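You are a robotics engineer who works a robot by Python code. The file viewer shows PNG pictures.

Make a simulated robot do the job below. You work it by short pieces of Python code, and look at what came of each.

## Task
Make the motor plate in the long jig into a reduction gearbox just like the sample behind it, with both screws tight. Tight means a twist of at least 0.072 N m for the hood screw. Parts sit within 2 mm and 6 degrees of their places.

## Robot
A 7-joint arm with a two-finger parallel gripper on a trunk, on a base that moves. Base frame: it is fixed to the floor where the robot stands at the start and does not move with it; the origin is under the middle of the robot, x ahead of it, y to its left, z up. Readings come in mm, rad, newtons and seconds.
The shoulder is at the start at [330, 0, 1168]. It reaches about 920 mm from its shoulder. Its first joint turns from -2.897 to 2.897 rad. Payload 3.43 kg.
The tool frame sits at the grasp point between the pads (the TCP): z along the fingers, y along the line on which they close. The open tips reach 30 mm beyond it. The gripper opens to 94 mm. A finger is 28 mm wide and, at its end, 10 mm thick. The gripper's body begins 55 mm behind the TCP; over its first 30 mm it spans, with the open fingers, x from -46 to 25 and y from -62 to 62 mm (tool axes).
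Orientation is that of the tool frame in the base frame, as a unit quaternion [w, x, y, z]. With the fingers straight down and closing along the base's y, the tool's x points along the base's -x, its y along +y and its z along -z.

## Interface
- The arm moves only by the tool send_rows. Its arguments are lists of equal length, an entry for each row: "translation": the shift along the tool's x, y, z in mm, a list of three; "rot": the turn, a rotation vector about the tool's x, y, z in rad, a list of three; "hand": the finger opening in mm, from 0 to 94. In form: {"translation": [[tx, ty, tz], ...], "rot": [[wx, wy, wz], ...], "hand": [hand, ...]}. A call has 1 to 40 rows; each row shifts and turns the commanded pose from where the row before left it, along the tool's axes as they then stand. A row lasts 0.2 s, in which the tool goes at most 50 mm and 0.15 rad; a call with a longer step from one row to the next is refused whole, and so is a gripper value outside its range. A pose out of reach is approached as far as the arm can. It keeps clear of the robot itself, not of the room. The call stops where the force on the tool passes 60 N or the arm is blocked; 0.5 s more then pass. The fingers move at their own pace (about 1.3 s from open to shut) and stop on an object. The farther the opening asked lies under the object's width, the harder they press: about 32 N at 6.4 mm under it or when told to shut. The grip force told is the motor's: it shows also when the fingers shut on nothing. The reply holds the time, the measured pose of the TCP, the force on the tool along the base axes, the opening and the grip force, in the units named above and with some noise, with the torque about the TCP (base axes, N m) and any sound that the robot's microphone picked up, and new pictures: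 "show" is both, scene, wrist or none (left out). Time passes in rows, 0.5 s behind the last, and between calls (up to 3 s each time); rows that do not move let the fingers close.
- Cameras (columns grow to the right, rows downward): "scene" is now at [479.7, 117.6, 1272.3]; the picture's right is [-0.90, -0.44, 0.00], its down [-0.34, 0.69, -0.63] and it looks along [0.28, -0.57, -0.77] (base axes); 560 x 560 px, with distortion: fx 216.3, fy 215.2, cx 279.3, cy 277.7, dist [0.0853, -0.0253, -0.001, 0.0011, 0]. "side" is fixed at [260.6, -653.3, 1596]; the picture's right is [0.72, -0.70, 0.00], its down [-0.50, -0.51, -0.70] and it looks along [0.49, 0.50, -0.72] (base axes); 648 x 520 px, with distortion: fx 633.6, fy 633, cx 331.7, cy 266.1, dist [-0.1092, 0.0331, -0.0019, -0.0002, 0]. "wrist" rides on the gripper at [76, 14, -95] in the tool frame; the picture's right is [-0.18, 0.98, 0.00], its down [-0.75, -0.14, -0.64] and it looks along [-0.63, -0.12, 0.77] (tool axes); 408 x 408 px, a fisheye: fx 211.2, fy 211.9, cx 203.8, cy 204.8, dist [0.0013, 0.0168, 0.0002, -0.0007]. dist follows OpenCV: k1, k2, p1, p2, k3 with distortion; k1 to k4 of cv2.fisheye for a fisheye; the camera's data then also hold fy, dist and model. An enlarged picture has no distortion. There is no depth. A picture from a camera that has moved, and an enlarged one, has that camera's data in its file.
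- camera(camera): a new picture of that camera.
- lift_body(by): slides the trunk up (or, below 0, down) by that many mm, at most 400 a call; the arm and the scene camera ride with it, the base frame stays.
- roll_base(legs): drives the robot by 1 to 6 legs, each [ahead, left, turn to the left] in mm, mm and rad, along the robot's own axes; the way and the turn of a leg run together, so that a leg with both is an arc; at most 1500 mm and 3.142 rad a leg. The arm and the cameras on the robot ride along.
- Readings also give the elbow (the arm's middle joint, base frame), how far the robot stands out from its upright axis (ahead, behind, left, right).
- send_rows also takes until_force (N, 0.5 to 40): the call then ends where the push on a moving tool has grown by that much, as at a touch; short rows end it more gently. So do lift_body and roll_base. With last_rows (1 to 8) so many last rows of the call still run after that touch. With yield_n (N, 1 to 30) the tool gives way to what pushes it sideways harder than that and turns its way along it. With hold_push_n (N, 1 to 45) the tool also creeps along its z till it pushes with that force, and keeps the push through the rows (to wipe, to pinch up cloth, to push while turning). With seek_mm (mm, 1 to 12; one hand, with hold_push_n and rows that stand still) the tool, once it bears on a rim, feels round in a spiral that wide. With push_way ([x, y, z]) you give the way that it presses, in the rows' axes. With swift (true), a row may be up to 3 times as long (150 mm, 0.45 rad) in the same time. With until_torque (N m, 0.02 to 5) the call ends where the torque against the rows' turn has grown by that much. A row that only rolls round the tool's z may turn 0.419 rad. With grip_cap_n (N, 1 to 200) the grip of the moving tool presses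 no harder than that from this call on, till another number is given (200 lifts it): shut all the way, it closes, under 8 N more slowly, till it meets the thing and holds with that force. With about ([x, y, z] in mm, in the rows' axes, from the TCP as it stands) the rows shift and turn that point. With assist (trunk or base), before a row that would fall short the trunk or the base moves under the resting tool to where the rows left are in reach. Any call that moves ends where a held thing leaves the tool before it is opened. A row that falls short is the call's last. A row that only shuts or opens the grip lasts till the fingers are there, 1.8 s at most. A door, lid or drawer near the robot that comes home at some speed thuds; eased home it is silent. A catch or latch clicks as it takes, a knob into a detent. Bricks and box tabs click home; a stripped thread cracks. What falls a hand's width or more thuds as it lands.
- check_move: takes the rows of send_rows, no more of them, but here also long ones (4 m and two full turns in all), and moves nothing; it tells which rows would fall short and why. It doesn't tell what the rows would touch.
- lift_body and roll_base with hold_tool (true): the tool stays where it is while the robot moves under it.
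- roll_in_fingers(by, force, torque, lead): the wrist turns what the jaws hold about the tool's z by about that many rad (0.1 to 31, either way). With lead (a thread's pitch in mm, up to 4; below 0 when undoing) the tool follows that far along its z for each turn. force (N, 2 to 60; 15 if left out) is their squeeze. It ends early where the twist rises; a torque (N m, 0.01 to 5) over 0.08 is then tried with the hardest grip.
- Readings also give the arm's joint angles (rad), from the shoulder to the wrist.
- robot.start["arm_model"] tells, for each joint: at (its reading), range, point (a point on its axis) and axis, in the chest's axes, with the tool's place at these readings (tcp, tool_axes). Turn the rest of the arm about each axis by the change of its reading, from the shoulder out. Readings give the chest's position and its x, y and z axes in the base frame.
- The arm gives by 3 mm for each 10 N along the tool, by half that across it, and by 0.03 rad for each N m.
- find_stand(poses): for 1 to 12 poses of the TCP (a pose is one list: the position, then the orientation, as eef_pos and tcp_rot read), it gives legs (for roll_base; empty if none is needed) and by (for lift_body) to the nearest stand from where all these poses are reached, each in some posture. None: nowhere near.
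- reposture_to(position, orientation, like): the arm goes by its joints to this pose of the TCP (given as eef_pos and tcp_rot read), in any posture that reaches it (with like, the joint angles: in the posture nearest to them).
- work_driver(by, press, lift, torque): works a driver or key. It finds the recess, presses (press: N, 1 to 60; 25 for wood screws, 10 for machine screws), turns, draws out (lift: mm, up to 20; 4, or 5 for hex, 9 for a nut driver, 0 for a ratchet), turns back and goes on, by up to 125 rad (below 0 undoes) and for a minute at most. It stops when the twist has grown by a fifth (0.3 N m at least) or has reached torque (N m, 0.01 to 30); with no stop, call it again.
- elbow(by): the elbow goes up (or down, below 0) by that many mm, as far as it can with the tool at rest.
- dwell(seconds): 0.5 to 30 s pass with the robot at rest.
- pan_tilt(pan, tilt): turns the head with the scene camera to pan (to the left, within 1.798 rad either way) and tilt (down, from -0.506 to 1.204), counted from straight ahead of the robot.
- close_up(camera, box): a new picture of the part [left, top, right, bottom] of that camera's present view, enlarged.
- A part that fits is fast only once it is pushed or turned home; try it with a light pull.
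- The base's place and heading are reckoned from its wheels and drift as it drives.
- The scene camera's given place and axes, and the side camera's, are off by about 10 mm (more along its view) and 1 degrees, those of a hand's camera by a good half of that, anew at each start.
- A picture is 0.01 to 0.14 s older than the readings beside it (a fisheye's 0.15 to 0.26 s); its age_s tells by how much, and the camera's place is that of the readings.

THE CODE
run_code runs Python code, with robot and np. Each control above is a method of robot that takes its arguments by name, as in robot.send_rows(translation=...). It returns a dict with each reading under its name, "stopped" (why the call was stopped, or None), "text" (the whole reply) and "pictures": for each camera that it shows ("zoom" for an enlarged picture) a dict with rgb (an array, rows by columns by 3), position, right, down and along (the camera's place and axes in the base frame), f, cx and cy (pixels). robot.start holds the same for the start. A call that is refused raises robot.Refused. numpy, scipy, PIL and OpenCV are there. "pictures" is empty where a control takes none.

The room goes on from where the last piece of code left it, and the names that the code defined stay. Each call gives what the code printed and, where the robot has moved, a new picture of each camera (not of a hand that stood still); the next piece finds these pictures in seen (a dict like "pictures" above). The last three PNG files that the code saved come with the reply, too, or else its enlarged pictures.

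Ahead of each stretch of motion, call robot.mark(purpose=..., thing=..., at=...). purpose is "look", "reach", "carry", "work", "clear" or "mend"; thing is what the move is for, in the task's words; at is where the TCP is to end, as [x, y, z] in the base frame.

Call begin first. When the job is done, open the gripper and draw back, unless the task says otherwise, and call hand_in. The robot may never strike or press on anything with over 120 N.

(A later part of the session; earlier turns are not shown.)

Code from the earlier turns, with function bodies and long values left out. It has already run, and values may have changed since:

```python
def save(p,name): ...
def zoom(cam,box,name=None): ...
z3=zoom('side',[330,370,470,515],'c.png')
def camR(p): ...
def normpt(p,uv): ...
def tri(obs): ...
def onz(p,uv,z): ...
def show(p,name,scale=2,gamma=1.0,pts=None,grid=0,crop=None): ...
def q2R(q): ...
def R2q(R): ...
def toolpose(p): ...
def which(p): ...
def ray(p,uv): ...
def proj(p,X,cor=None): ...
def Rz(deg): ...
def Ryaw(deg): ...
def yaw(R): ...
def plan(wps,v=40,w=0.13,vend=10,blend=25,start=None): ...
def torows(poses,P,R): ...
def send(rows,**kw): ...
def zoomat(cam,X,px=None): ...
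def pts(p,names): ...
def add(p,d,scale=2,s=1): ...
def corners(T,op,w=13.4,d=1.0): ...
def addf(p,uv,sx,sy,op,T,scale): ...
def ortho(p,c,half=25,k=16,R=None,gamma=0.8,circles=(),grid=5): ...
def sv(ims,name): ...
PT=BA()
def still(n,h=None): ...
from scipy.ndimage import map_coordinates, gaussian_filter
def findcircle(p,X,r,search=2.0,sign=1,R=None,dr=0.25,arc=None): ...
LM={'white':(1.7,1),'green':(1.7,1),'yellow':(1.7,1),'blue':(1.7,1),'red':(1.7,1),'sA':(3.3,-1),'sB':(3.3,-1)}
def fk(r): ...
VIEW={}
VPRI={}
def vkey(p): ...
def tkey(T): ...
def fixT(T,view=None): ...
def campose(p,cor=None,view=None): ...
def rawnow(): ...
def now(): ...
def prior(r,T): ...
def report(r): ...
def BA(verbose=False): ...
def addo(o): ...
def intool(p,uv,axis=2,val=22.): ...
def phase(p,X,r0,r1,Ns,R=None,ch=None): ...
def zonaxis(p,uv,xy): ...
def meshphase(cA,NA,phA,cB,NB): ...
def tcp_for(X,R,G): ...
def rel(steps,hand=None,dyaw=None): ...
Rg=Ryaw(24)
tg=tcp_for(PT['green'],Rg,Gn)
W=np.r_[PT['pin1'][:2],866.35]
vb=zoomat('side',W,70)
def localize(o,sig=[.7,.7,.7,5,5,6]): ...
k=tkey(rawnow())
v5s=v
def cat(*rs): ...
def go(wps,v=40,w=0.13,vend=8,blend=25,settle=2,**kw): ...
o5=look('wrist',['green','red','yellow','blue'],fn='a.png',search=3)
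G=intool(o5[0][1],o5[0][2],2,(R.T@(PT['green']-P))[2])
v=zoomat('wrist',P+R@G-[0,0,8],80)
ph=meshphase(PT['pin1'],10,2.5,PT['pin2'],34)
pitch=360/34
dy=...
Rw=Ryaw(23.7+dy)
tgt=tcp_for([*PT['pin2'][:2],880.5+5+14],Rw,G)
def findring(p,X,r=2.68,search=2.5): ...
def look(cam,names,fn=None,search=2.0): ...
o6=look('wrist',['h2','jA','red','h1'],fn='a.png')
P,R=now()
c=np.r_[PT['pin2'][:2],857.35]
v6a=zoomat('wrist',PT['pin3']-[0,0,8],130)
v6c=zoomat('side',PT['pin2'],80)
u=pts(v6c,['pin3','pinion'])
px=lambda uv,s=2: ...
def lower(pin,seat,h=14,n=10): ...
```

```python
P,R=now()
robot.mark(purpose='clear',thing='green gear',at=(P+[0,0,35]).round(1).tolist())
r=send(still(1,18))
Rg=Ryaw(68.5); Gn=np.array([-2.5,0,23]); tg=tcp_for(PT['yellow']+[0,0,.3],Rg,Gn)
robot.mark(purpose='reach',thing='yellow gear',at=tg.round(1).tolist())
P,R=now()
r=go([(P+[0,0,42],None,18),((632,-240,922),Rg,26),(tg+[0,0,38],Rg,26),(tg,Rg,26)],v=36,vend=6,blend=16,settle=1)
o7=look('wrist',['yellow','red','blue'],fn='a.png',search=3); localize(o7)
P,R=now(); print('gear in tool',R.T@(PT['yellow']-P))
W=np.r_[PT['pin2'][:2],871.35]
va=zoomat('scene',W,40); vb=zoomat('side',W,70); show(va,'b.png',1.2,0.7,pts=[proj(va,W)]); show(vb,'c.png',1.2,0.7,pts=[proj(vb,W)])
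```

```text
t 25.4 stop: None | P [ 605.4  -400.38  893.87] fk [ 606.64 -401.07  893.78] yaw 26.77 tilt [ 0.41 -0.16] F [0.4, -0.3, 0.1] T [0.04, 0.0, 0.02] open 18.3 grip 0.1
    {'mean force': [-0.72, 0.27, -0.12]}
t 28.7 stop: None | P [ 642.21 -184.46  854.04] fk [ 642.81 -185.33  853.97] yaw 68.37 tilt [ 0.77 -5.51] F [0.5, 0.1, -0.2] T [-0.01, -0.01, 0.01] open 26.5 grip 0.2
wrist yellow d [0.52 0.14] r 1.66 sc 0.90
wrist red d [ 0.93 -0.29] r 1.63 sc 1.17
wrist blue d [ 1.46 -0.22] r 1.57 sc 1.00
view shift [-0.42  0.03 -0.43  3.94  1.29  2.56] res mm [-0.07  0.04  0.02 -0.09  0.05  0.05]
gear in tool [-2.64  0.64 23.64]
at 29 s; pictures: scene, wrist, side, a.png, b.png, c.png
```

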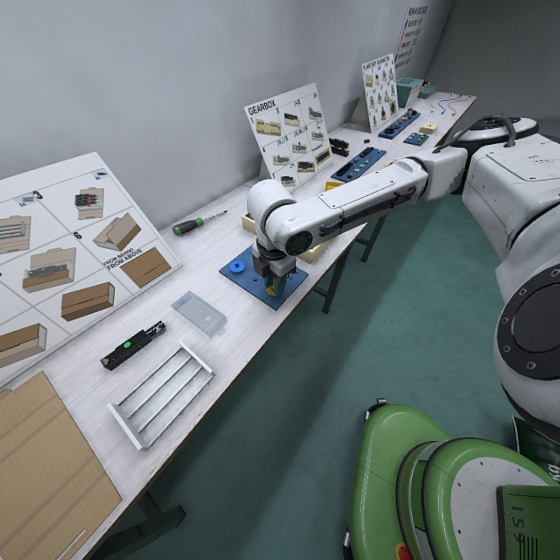

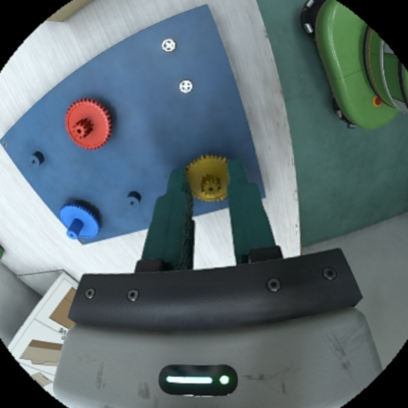

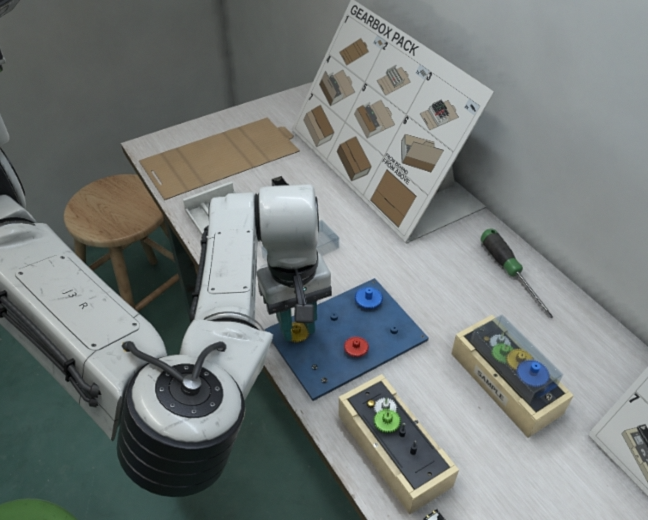

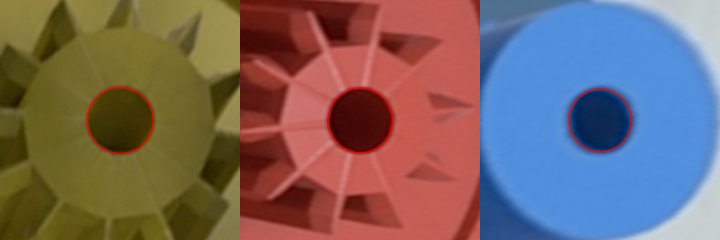

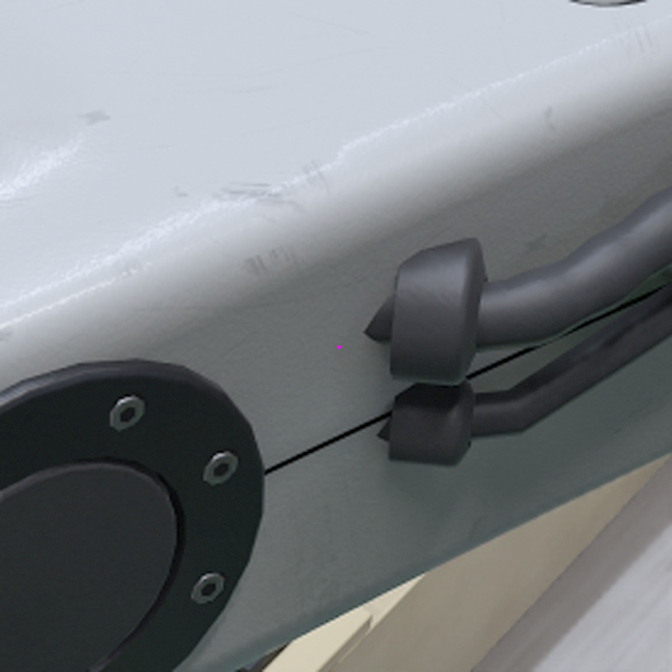

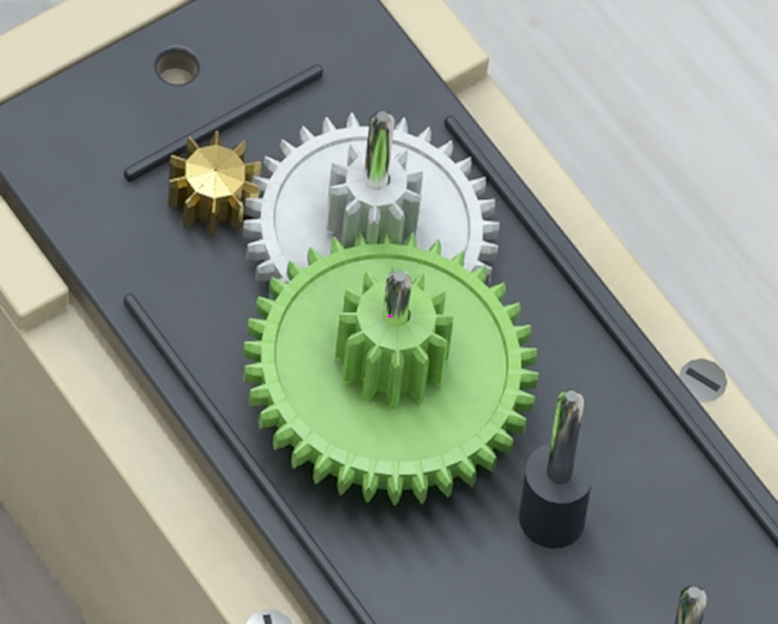

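```python
r=send(dict(translation=[[0,0.6,0.6],[0,0,0]],rot=[[0,0,0]]*2,hand=[20,0]),grip_cap_n=20)
o7=look('wrist',['yellow','red','blue'],search=3); localize(o7)
P,R=now(); G=intool(o7[0][1],o7[0][2],2,(R.T@(PT['yellow']-P))[2]); print('G',G,yaw(R)); yg=yaw(R)
vs7=[zoomat('wrist',PT[n],50) for n in ('sA','sB')]
PL=['pin1','pin2','pin3','pin4','h1','h2','pinion']; PT0={n:PT[n].copy() for n in PL}
ref={n:findring(z3,PT0[n])[0] for n in ('h1','h2')}; print({n:ref[n]-PT0[n] for n in ref})
def plate_update(fn=None):
    o=look('side',['h1','h2'],fn=fn); d={n:onz(p,uv,PT0[n][2])-ref[n] for n,p,uv in o}; print(d)
    setplate(PT0['h1']+d['h1'],PT0['h2']+d['h2'])
def setplate(a,b):
    a0,b0=PT0['h1'],PT0['h2']; ang=np.degrees(np.arctan2(*(b-a)[1::-1])-np.arctan2(*(b0-a0)[1::-1]))
    for n in PL: PT[n]=Rz(ang)@(PT0[n]-(a0+b0)/2)+(a+b)/2
plate_update('a.png')
W=np.r_[PT['pin2'][:2],871.35]
print(phase(vb,W-[0,0,.3],5.2,6.2,[12]))
v=zoomat('wrist',P+R@G-[0,0,8],90)
sv([ortho(v,P+R@G-[0,0,12],22,14,circles=[20],gamma=.6),ortho(vb,W-[0,0,.3],11,28,circles=[7],gamma=1.)],'b.png')
sv([ortho(p,PT[n],7,30,circles=[3.2,4]) for p,n in zip(vs7,('sA','sB'))],'c.png')
```

```text
t 29.8 stop: None | P [ 641.14 -184.49  852.92] fk [ 641.86 -184.47  852.81] yaw 68.37 tilt [ 0.69 -4.41] F [0.0, 0.4, 0.3] T [-0.02, 0.02, -0.01] open 12.7 grip 12.8
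wrist yellow d [ 0.09 -0.25] r 1.56 sc 0.65
wrist red d [ 0.18 -0.37] r 1.61 sc 1.17
wrist blue d [ 0.16 -0.6 ] r 1.56 sc 1.00
view shift [-0.15  0.19 -0.03  2.88 -0.3   2.61] res mm [-0.05  0.04  0.01 -0.07  0.04  0.04]
G [-2.77 -0.07 22.92] 68.52087884184745
{'h1': array([-0.3,  0.1,  0. ]), 'h2': array([-0.1,  0.2,  0. ])}
side h1 d [ 0.2 -0.6] r 2.68 sc 0.72
side h2 d [ 0.5 -0.5] r 2.68 sc 0.79
{'h1': array([ 0.5, -0.7,  0. ]), 'h2': array([ 0.6, -0.7,  0. ])}
(12, np.float64(13.62), np.float64(9.8))
at 30 s; pictures: scene, wrist, side, a.png, b.png, c.png
```

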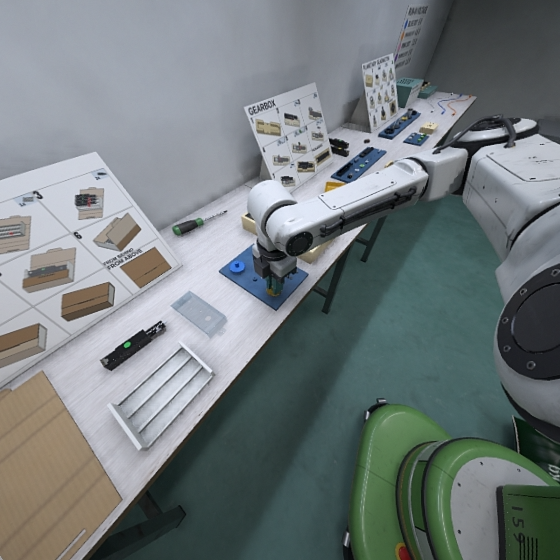

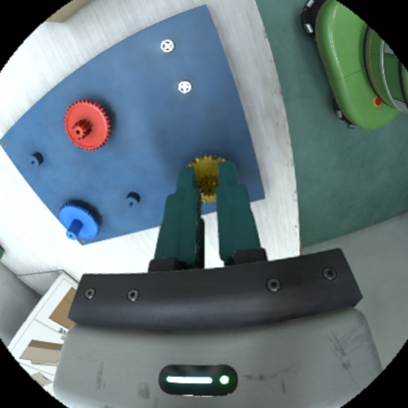

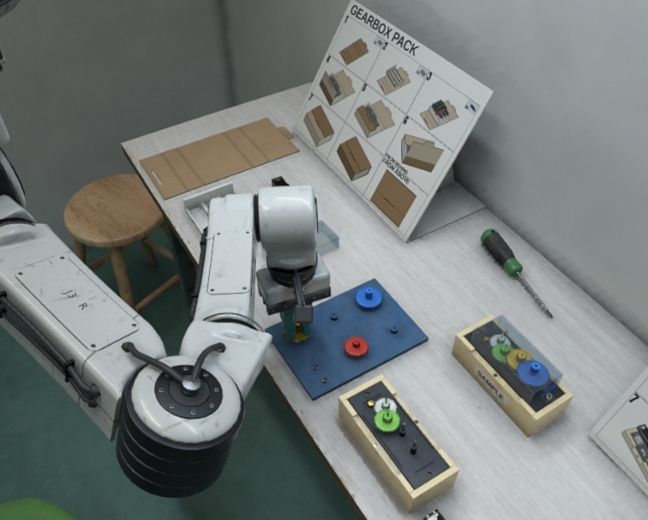

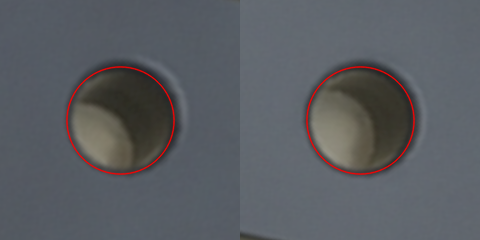

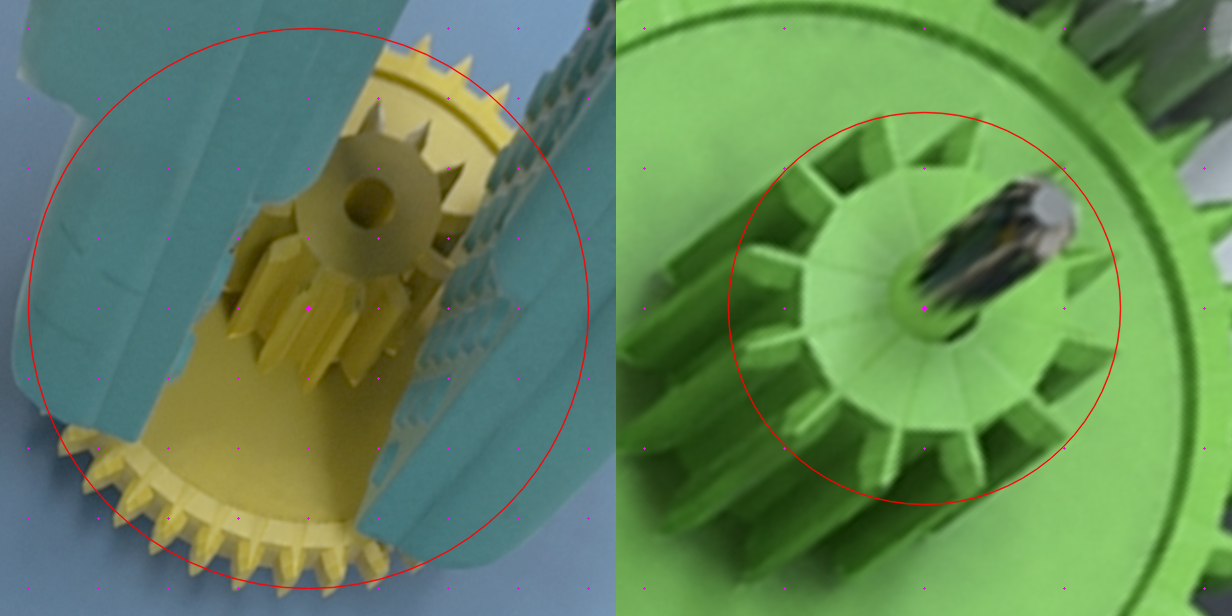

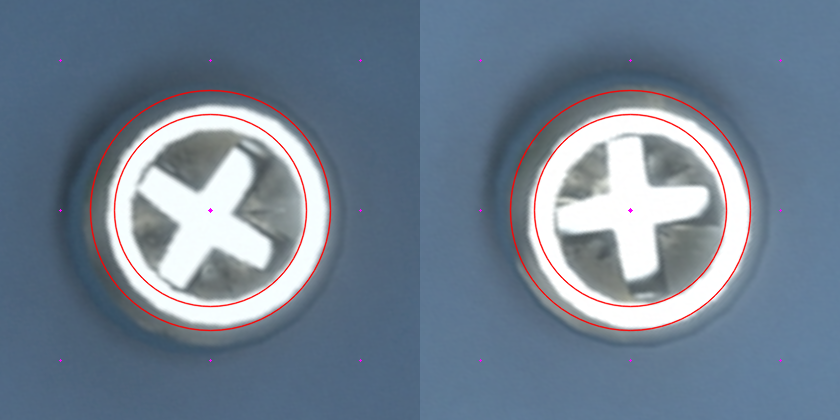

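```python
ph=meshphase(PT['pin2'],12,13.8,PT['pin3'],38); pitch=360/38; dy=(ph+0.3+pitch/2)%pitch-pitch/2; print(ph,dy)
Rw=Ryaw(yg+dy); tgt=tcp_for([*PT['pin3'][:2],880.5+5+14],Rw,G)
robot.mark(purpose='carry',thing='yellow gear',at=tcp_for([*PT['pin3'][:2],876.4],Rw,G).round(1).tolist())
P,R=now()
r=go([(P+[0,0,45],None,None),((634,-250,934),Rw,None),(tgt+[2,14,13],Rw,None),(tgt,Rw,None)],v=38,vend=6,blend=20)
o8=look('wrist',['h2','jA'],fn='a.png'); localize(o8,sig=[.7,.7,.7,3,3,6])
P,R=now(); print('gear bottom',P+R@(G+[0,0,14]),PT['pin3'],yaw(R),R[:2,2]*1000)
c=np.r_[PT['pin3'][:2],862.35]
v8a=zoomat('wrist',PT['pin4']+[0,10,0],130); u=pts(v8a,['pin4']); show(v8a,'b.png',2,0.6,pts=u+[proj(v8a,c),proj(v8a,P+R@G)])
v8c=zoomat('scene',PT['pin3'],40); u=pts(v8c,['pin2','pin1']); show(v8c,'c.png',1.5,0.6,pts=u+[proj(v8c,c),proj(v8c,P+R@G)])
```

```text
4.287262373604122 4.587262373604123
t 32.9 stop: None | P [ 610.49 -426.58  921.93] fk [ 612.04 -426.06  921.59] yaw 72.78 tilt [-1.06  1.85] F [0.4, 0.2, 0.4] T [0.02, 0.03, 0.01] open 12.5 grip 18.6
    {'mean force': [-0.04, -0.42, -0.17]}
wrist h2 d [-0.4  0.2] r 2.68 sc 0.81
wrist jA d [-0.23 -0.23] r 3.00 sc 0.60
view shift [ 0.26 -0.22  0.72  0.14  0.1   0.79] res mm [-0.04 -0.04  0.04  0.06]
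gear bottom [ 611.59 -424.1   885.74] [ 611.6  -424.21  879.  ] 72.82887796316281 [-1.16  2.  ]
{'pin4': [364.2, 386.8]}
{'pin2': [519.2, 698.8], 'pin1': [327.8, 749.1]}
at 33 s; pictures: scene, wrist, side, a.png, b.png, c.png
```

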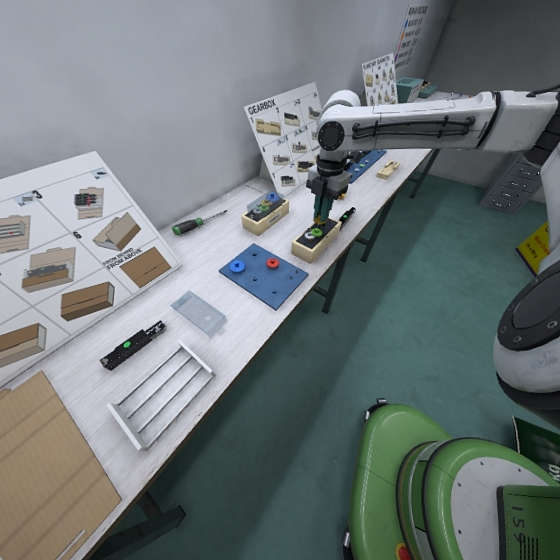

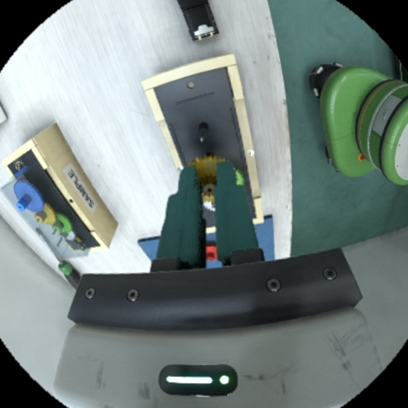

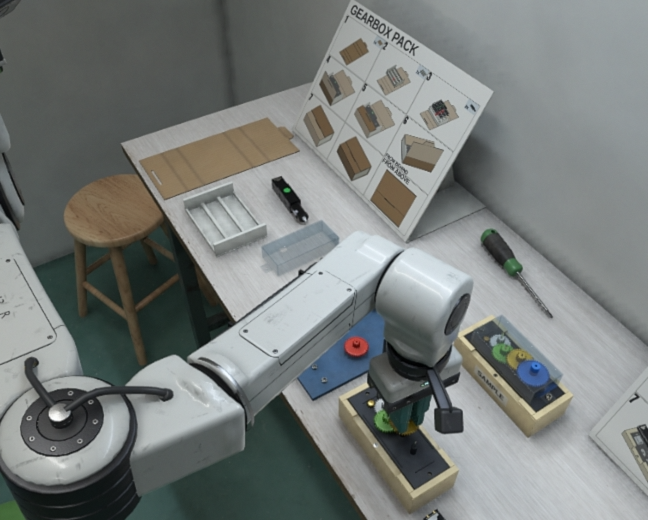

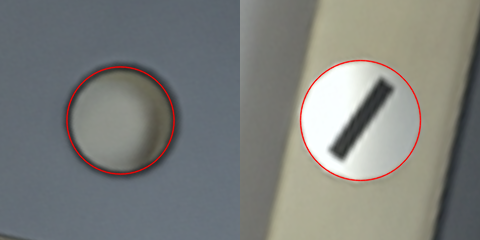

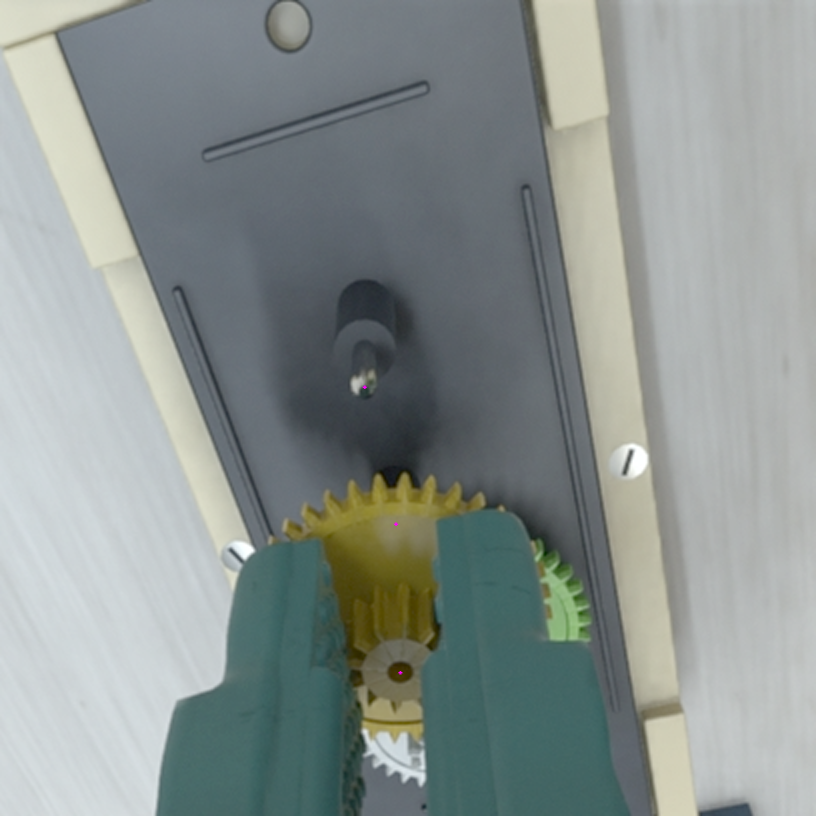

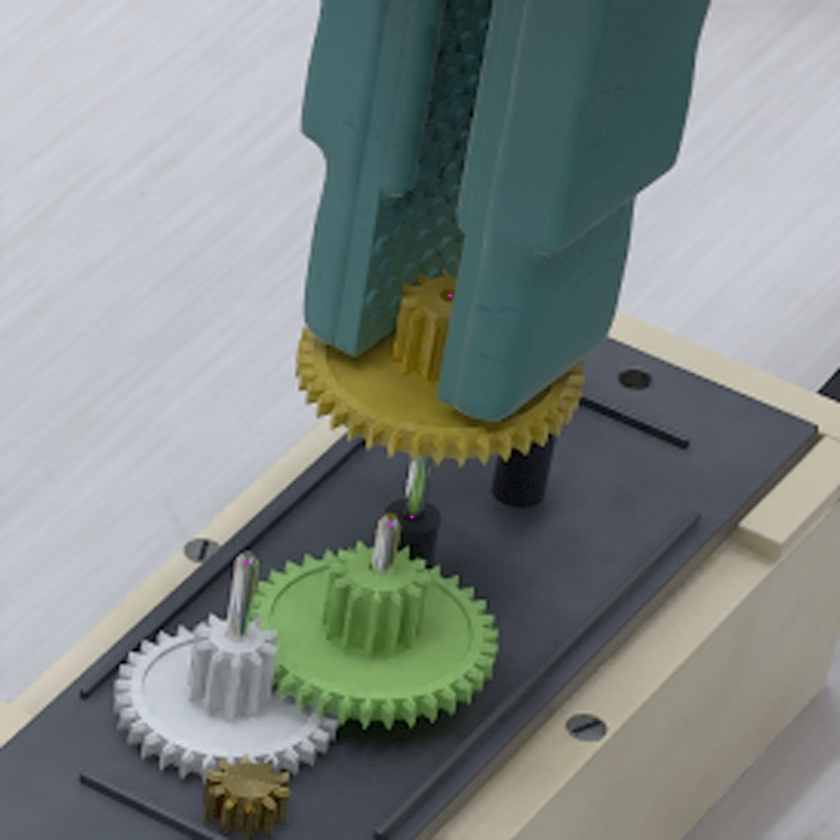

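```python
r=lower('pin3',862.5,n=8)
```

```text
offset [ 0.01 -0.12] 23.23601516173494
t 35.2 stop: None | P [ 610.57 -427.04  899.25] fk [ 611.86 -426.27  897.48] yaw 72.78 tilt [1.93 2.32] F [0.1, -0.1, -0.2] T [0.03, 0.0, -0.01] open 12.5 grip 19.0
gear bottom [ 611.53 -424.33  862.34]
at 35 s; pictures: scene, wrist, side, a.png, b.png
```

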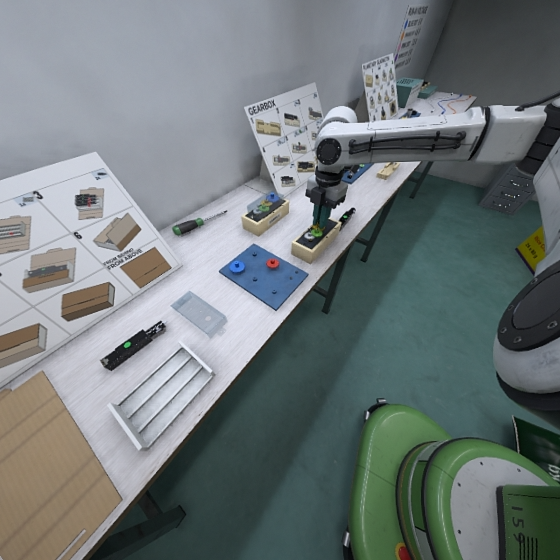

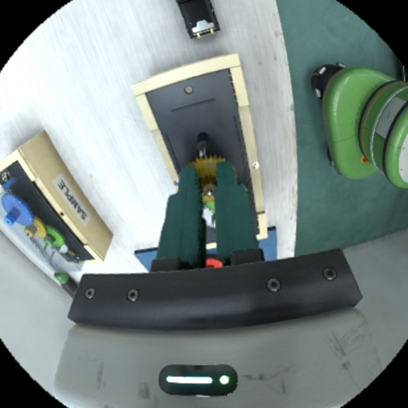

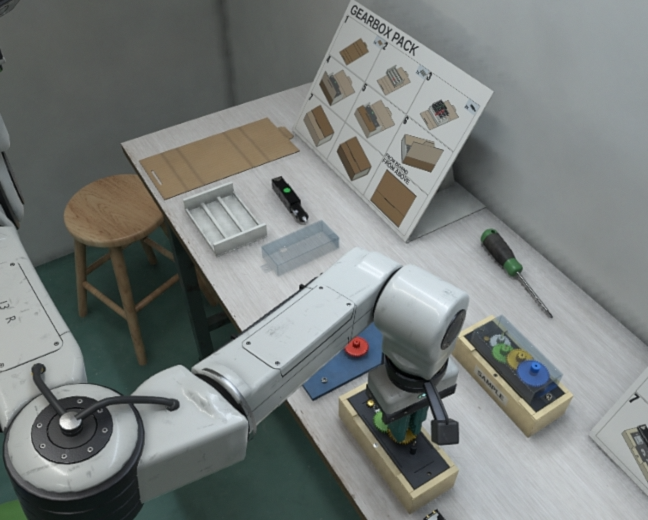

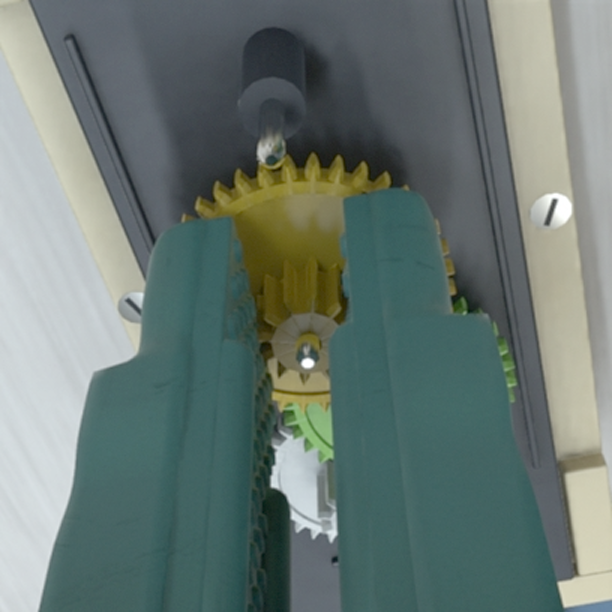

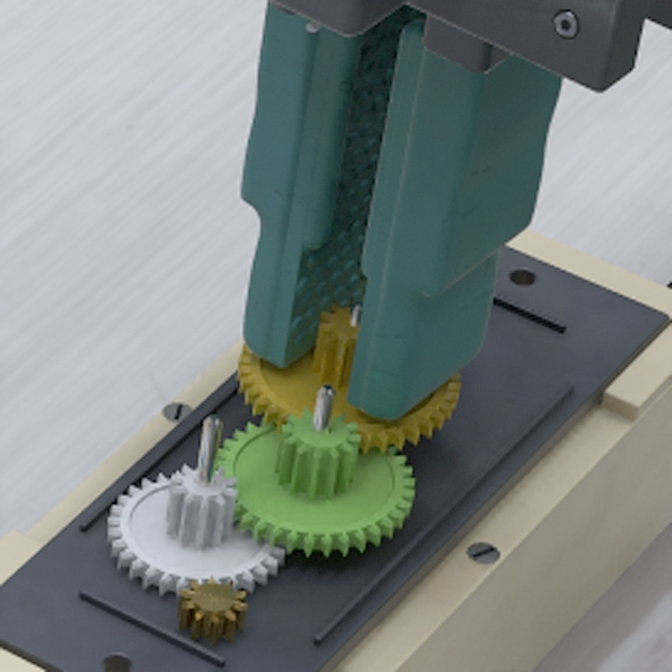

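```python
P,R=now()
robot.mark(purpose='clear',thing='yellow gear',at=(P+[0,0,30]).round(1).tolist())
r=send(still(1,18))
Rg=Ryaw(65); Gn=np.array([-1,0,19.5]); tg=tcp_for(PT['blue'],Rg,Gn)
robot.mark(purpose='reach',thing='blue gear',at=tg.round(1).tolist())
P,R=now()
r=go([(P+[0,0,36],None,18),((735,-260,917),Rg,26),(tg+[0,0,42],Rg,26),(tg,Rg,26)],v=38,vend=6,blend=16,settle=1)
o7=look('wrist',['blue','red'],fn='a.png',search=3); localize(o7,sig=[.7,.7,.7,3,3,6])
P,R=now(); off=R.T@(PT['blue']-P); print('gear in tool',off)
assert abs(off[1])<2 and abs(off[0])<4
r=send(dict(translation=[[0,off[1],0],[0,0,0],[0,0,0]],rot=[[0,0,0]]*3,hand=[20,0,0]),grip_cap_n=20)
o7=look('wrist',['blue','red'],search=3); localize(o7,sig=[.7,.7,.7,3,3,6])
P,R=now(); G=intool(o7[0][1],o7[0][2],2,(R.T@(PT['blue']-P))[2]); print('G',G,yaw(R)); yg=yaw(R)
plate_update('a.png')
W=np.r_[PT['pin3'][:2],876.35]; vb=zoomat('side',W,80); show(vb,'c.png',1.2,0.7,pts=[proj(vb,W)])
print(phase(vb,W-[0,0,.3],5.2,6.2,[12]))
v=zoomat('wrist',P+R@G-[0,0,12],100)
sv([ortho(v,P+R@G-[0,0,18],25,12,circles=[23],gamma=.6),ortho(vb,W,10,30,circles=[7],gamma=1.)],'b.png')
```

```text
t 36.0 stop: None | P [ 610.78 -427.02  898.74] fk [ 611.99 -425.75  896.79] yaw 72.77 tilt [1.42 2.28] F [0.0, -0.5, 0.4] T [0.01, 0.0, -0.01] open 18.3 grip 0.0
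    {'mean force': [0.06, 0.05, 0.31]}
t 39.2 stop: None | P [ 771.74 -210.42  855.56] fk [ 774.33 -211.06  854.84] yaw 65.29 tilt [-3.4  -3.44] F [-0.1, -1.8, -0.5] T [0.01, -0.02, 0.02] open 26.3 grip 0.1
wrist blue d [-1.28 -2.43] r 1.61 sc 0.87
wrist red d [ 0.7  -0.71] r 1.59 sc 1.13
view shift [0.11 0.66 2.85 0.01 0.22 2.58] res mm [ 0.01  0.09  0.   -0.02]
gear in tool [-0.3  -1.   22.01]
t 40.7 stop: None | P [ 772.96 -210.58  856.6 ] fk [ 774.9  -210.54  854.84] yaw 65.25 tilt [-2.12 -5.91] F [-0.7, -0.8, 1.6] T [0.02, 0.03, -0.01] open 11.2 grip 18.1
    {'mean force': [-0.4, 0.44, 1.21]}
wrist blue d [0.43 0.29] r 1.61 sc 0.73
wrist red d [0.21 0.06] r 1.63 sc 1.14
view shift [-0.28 -0.08 -0.31 -0.    0.07 -0.56] res mm [ 0.01 -0.02  0.    0.  ]
G [-0.83  0.18 19.9 ] 65.2131558592624
side h1 d [-0.3  0.5] r 2.68 sc 0.72
side h2 d [-0.5  0.7] r 2.68 sc 0.79
{'h1': array([ 0.5 , -0.29,  0.  ]), 'h2': array([ 0.2 , -0.21,  0.  ])}
(12, np.float64(-2.73), np.float64(7.9))
at 41 s; pictures: scene, wrist, side, a.png, c.png, b.png
```

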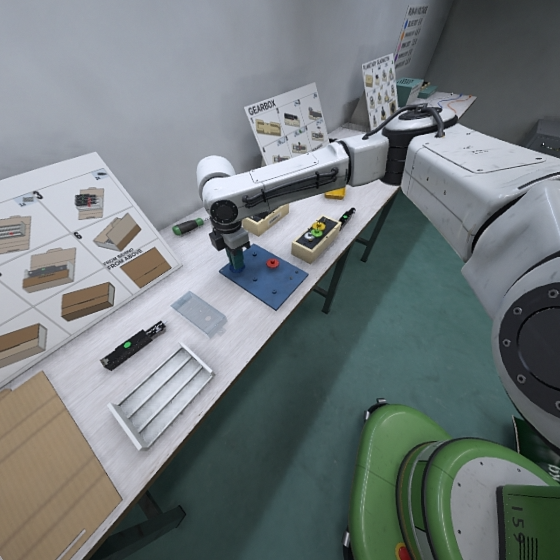

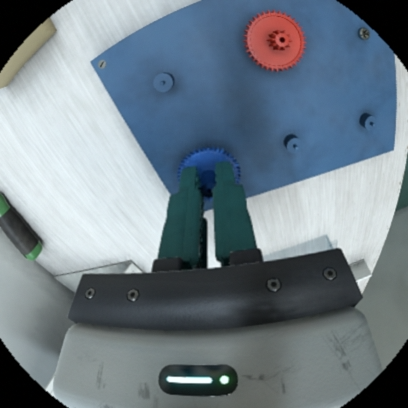

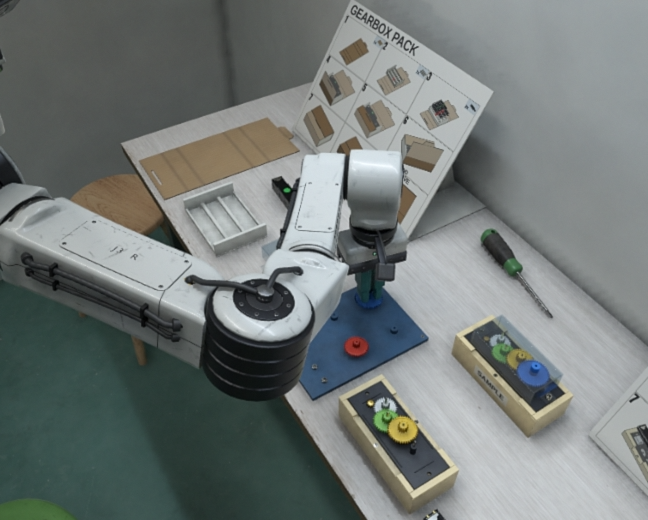

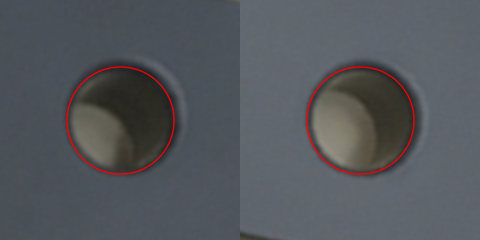

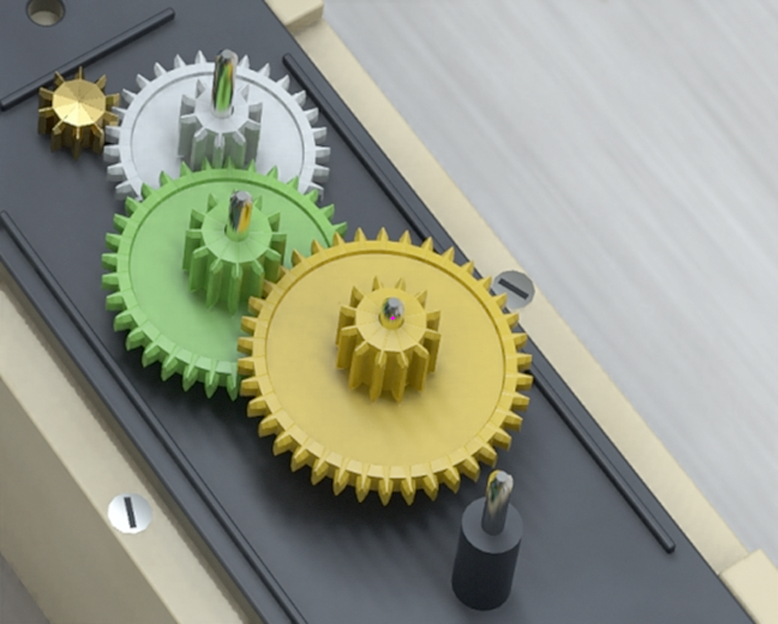

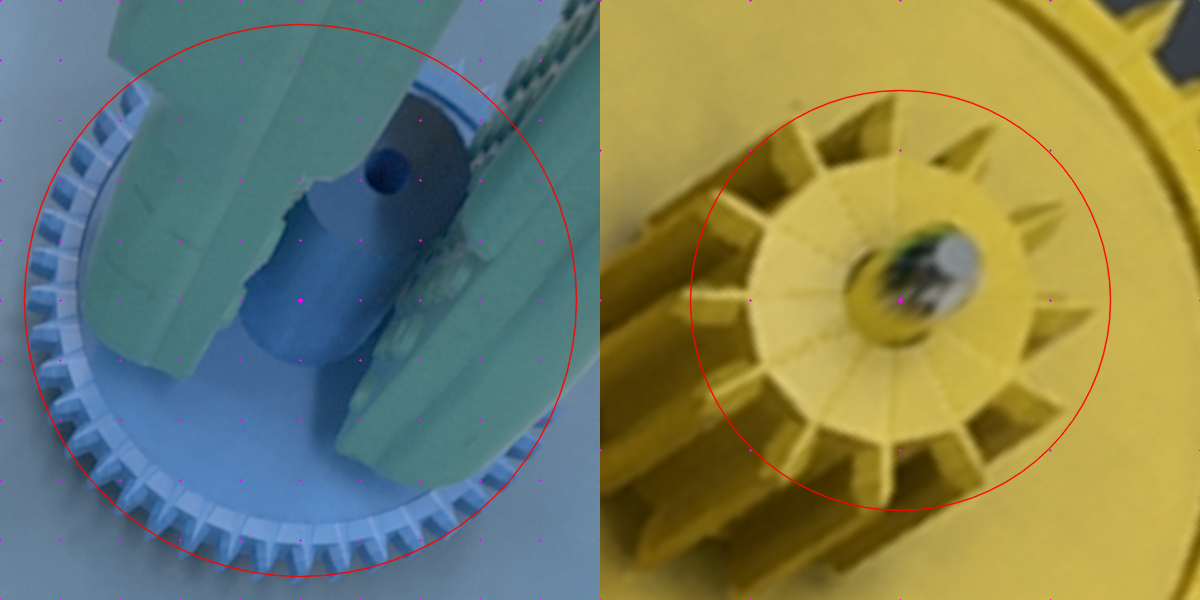

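```python
ph=meshphase(PT['pin3'],12,-1.5,PT['pin4'],44); pitch=360/44; dy=(ph+0.5+pitch/2)%pitch-pitch/2; print(ph,dy)
Rw=Ryaw(yg+dy); tgt=tcp_for([*PT['pin4'][:2],880.5+5+20],Rw,G)
robot.mark(purpose='carry',thing='blue gear',at=tcp_for([*PT['pin4'][:2],887.4],Rw,G).round(1).tolist())
P,R=now()
r=go([(P+[0,0,45],None,None),((735,-265,936),Rw,None),(tgt+[8,12,13],Rw,None),(tgt,Rw,None)],v=38,vend=6,blend=20,settle=3)
o8=look('wrist',['h2','jA'],fn='a.png'); localize(o8,sig=[.7,.7,.7,3,3,6])
P,R=now(); print('gear bottom',P+R@(G+[0,0,20]),PT['pin4'],yaw(R),R[:2,2]*1000)
c=np.r_[PT['pin4'][:2],851.35]
v8a=zoomat('wrist',PT['pin4']+[0,10,0],130); u=pts(v8a,['pin3','pin2']); show(v8a,'b.png',2,0.6,pts=u+[proj(v8a,c),proj(v8a,P+R@G)])
v8c=zoomat('scene',PT['pin4'],40); u=pts(v8c,['pin2','pin3']); show(v8c,'c.png',1.5,0.6,pts=u+[proj(v8c,c),proj(v8c,P+R@G)])
```

```text
5.303665170404882 -2.378153011413299
t 44.2 stop: None | P [ 601.34 -450.66  923.28] fk [ 601.31 -450.2   921.71] yaw 62.92 tilt [-3.04  0.48] F [-0.6, -0.7, -0.1] T [0.03, 0.02, -0.02] open 11.2 grip 18.6
    {'mean force': [0.04, -0.24, 0.11]}
wrist h2 d [-0.1  0. ] r 2.68 sc 0.72
wrist jA d [-0.02 -0.15] r 2.94 sc 0.66
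view shift [ 0.02 -0.04  0.23  0.23  0.1   0.54] res mm [-0.02 -0.01  0.02  0.02]
gear bottom [ 601.46 -449.85  883.61] [ 602.37 -450.45  879.03] 62.95283657314734 [-3.13  0.7 ]
{'pin3': [417.5, 540.3], 'pin2': [524.9, 632.4]}
{'pin2': [351.6, 817.0], 'pin3': [404.2, 678.1]}
at 44 s; pictures: scene, wrist, side, a.png, b.png, c.png
```

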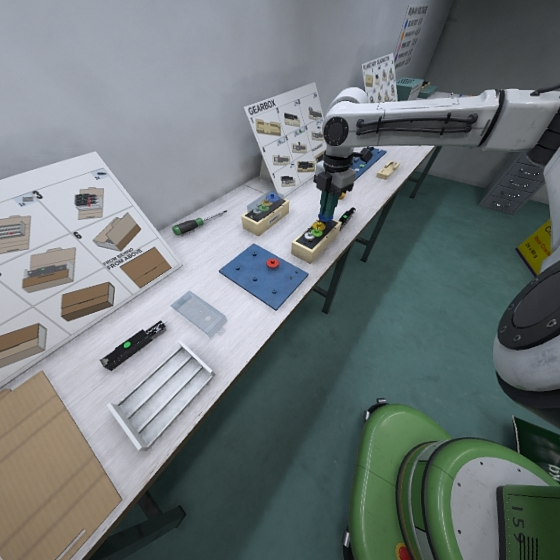

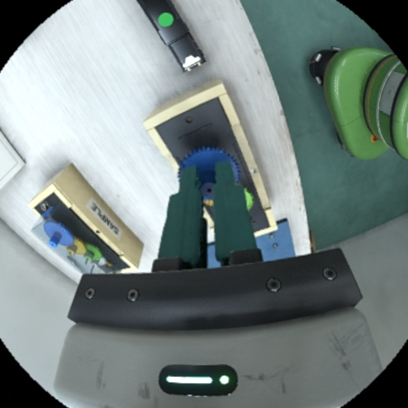

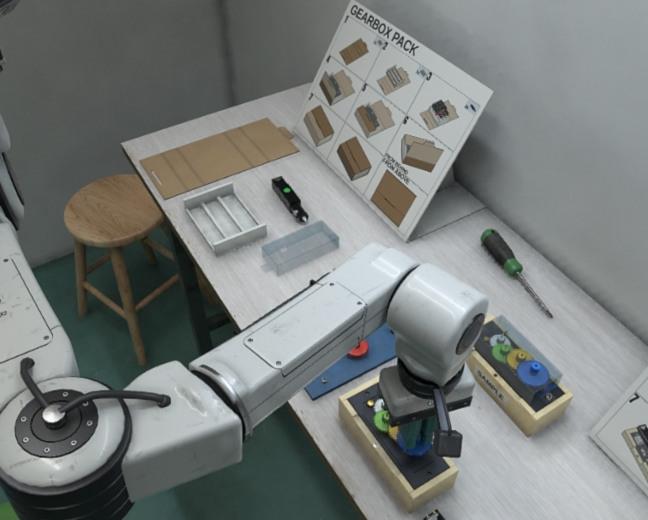

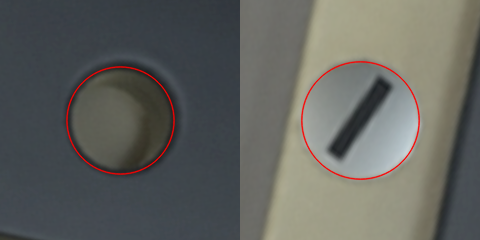

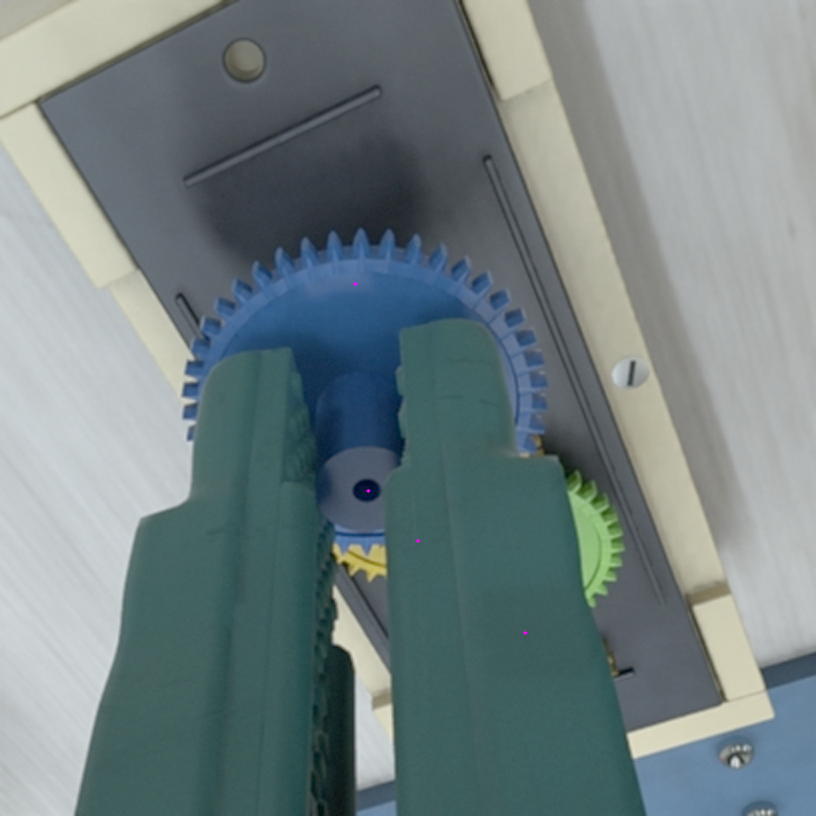

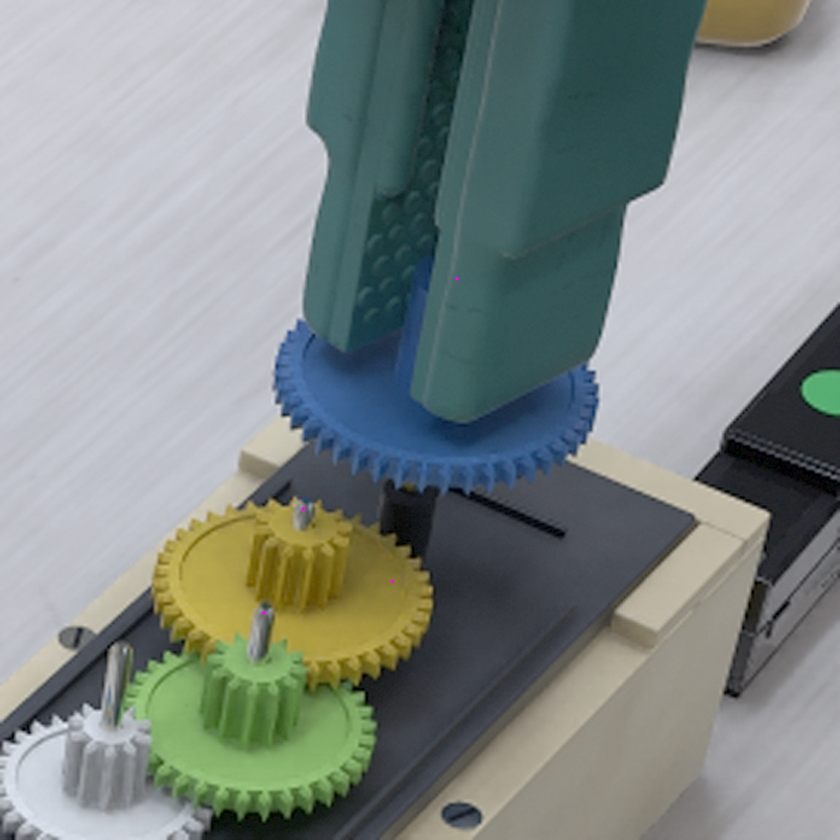

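```python
G[1]=0
r=lower('pin4',867.5,h=20,n=7)
Hc=(PT['HtabA']+PT['HtabB'])/2
Hs=[zoomat('side',Hc+[-40,7,12],70),zoomat('side',Hc+[40,-7,12],70)]; Hn=[zoomat('scene',Hc+[-40,7,12],55),zoomat('scene',Hc+[40,-7,12],55)]
ims=[];ims2=[]
for n,i,rad in [('HtabB',0,2.75),('Hbig',0,7),('H3',0,2.1),('H2',1,2.1),('H1',1,2.1),('HtabA',1,2.75)]:
    print(n,PT[n]); ims.append(ortho(Hs[i],PT[n],9,13,circles=[rad],gamma=1.6)); ims2.append(ortho(Hn[i],PT[n],9,13,circles=[rad],gamma=1.6))
sv(np.vstack([np.hstack(ims),np.hstack(ims2)]),'c.png')
for n in ['Hc1','Hc2','Hc3','Hc4','Hb2']: print(n,PT[n])
```

```text
offset [ 0.76 -0.52] 16.110168625650658
t 46.1 stop: None | P [ 602.46 -451.67  907.3 ] fk [ 603.05 -451.82  906.8 ] yaw 62.88 tilt [-2.11  1.68] F [-0.6, 0.4, 0.3] T [0.01, 0.01, -0.02] open 11.2 grip 18.5
gear bottom [ 602.75 -450.87  867.41]
HtabB [704.88 -31.23 802.16]
Hbig [739.3  -37.36 827.79]
H3 [766.52 -45.41 827.81]
H2 [791.26 -41.79 827.81]
H1 [808.2  -56.   827.82]
HtabA [842.42 -56.31 802.16]
Hc1 [716.92  -5.54 826.78]
Hc2 [707.46 -60.   827.17]
Hc3 [830.61 -82.49 827.47]
Hc4 [840.11 -27.46 827.93]
Hb2 [707.02 -59.52 800.17]
at 46 s; pictures: scene, wrist, side, a.png, b.png, c.png
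```

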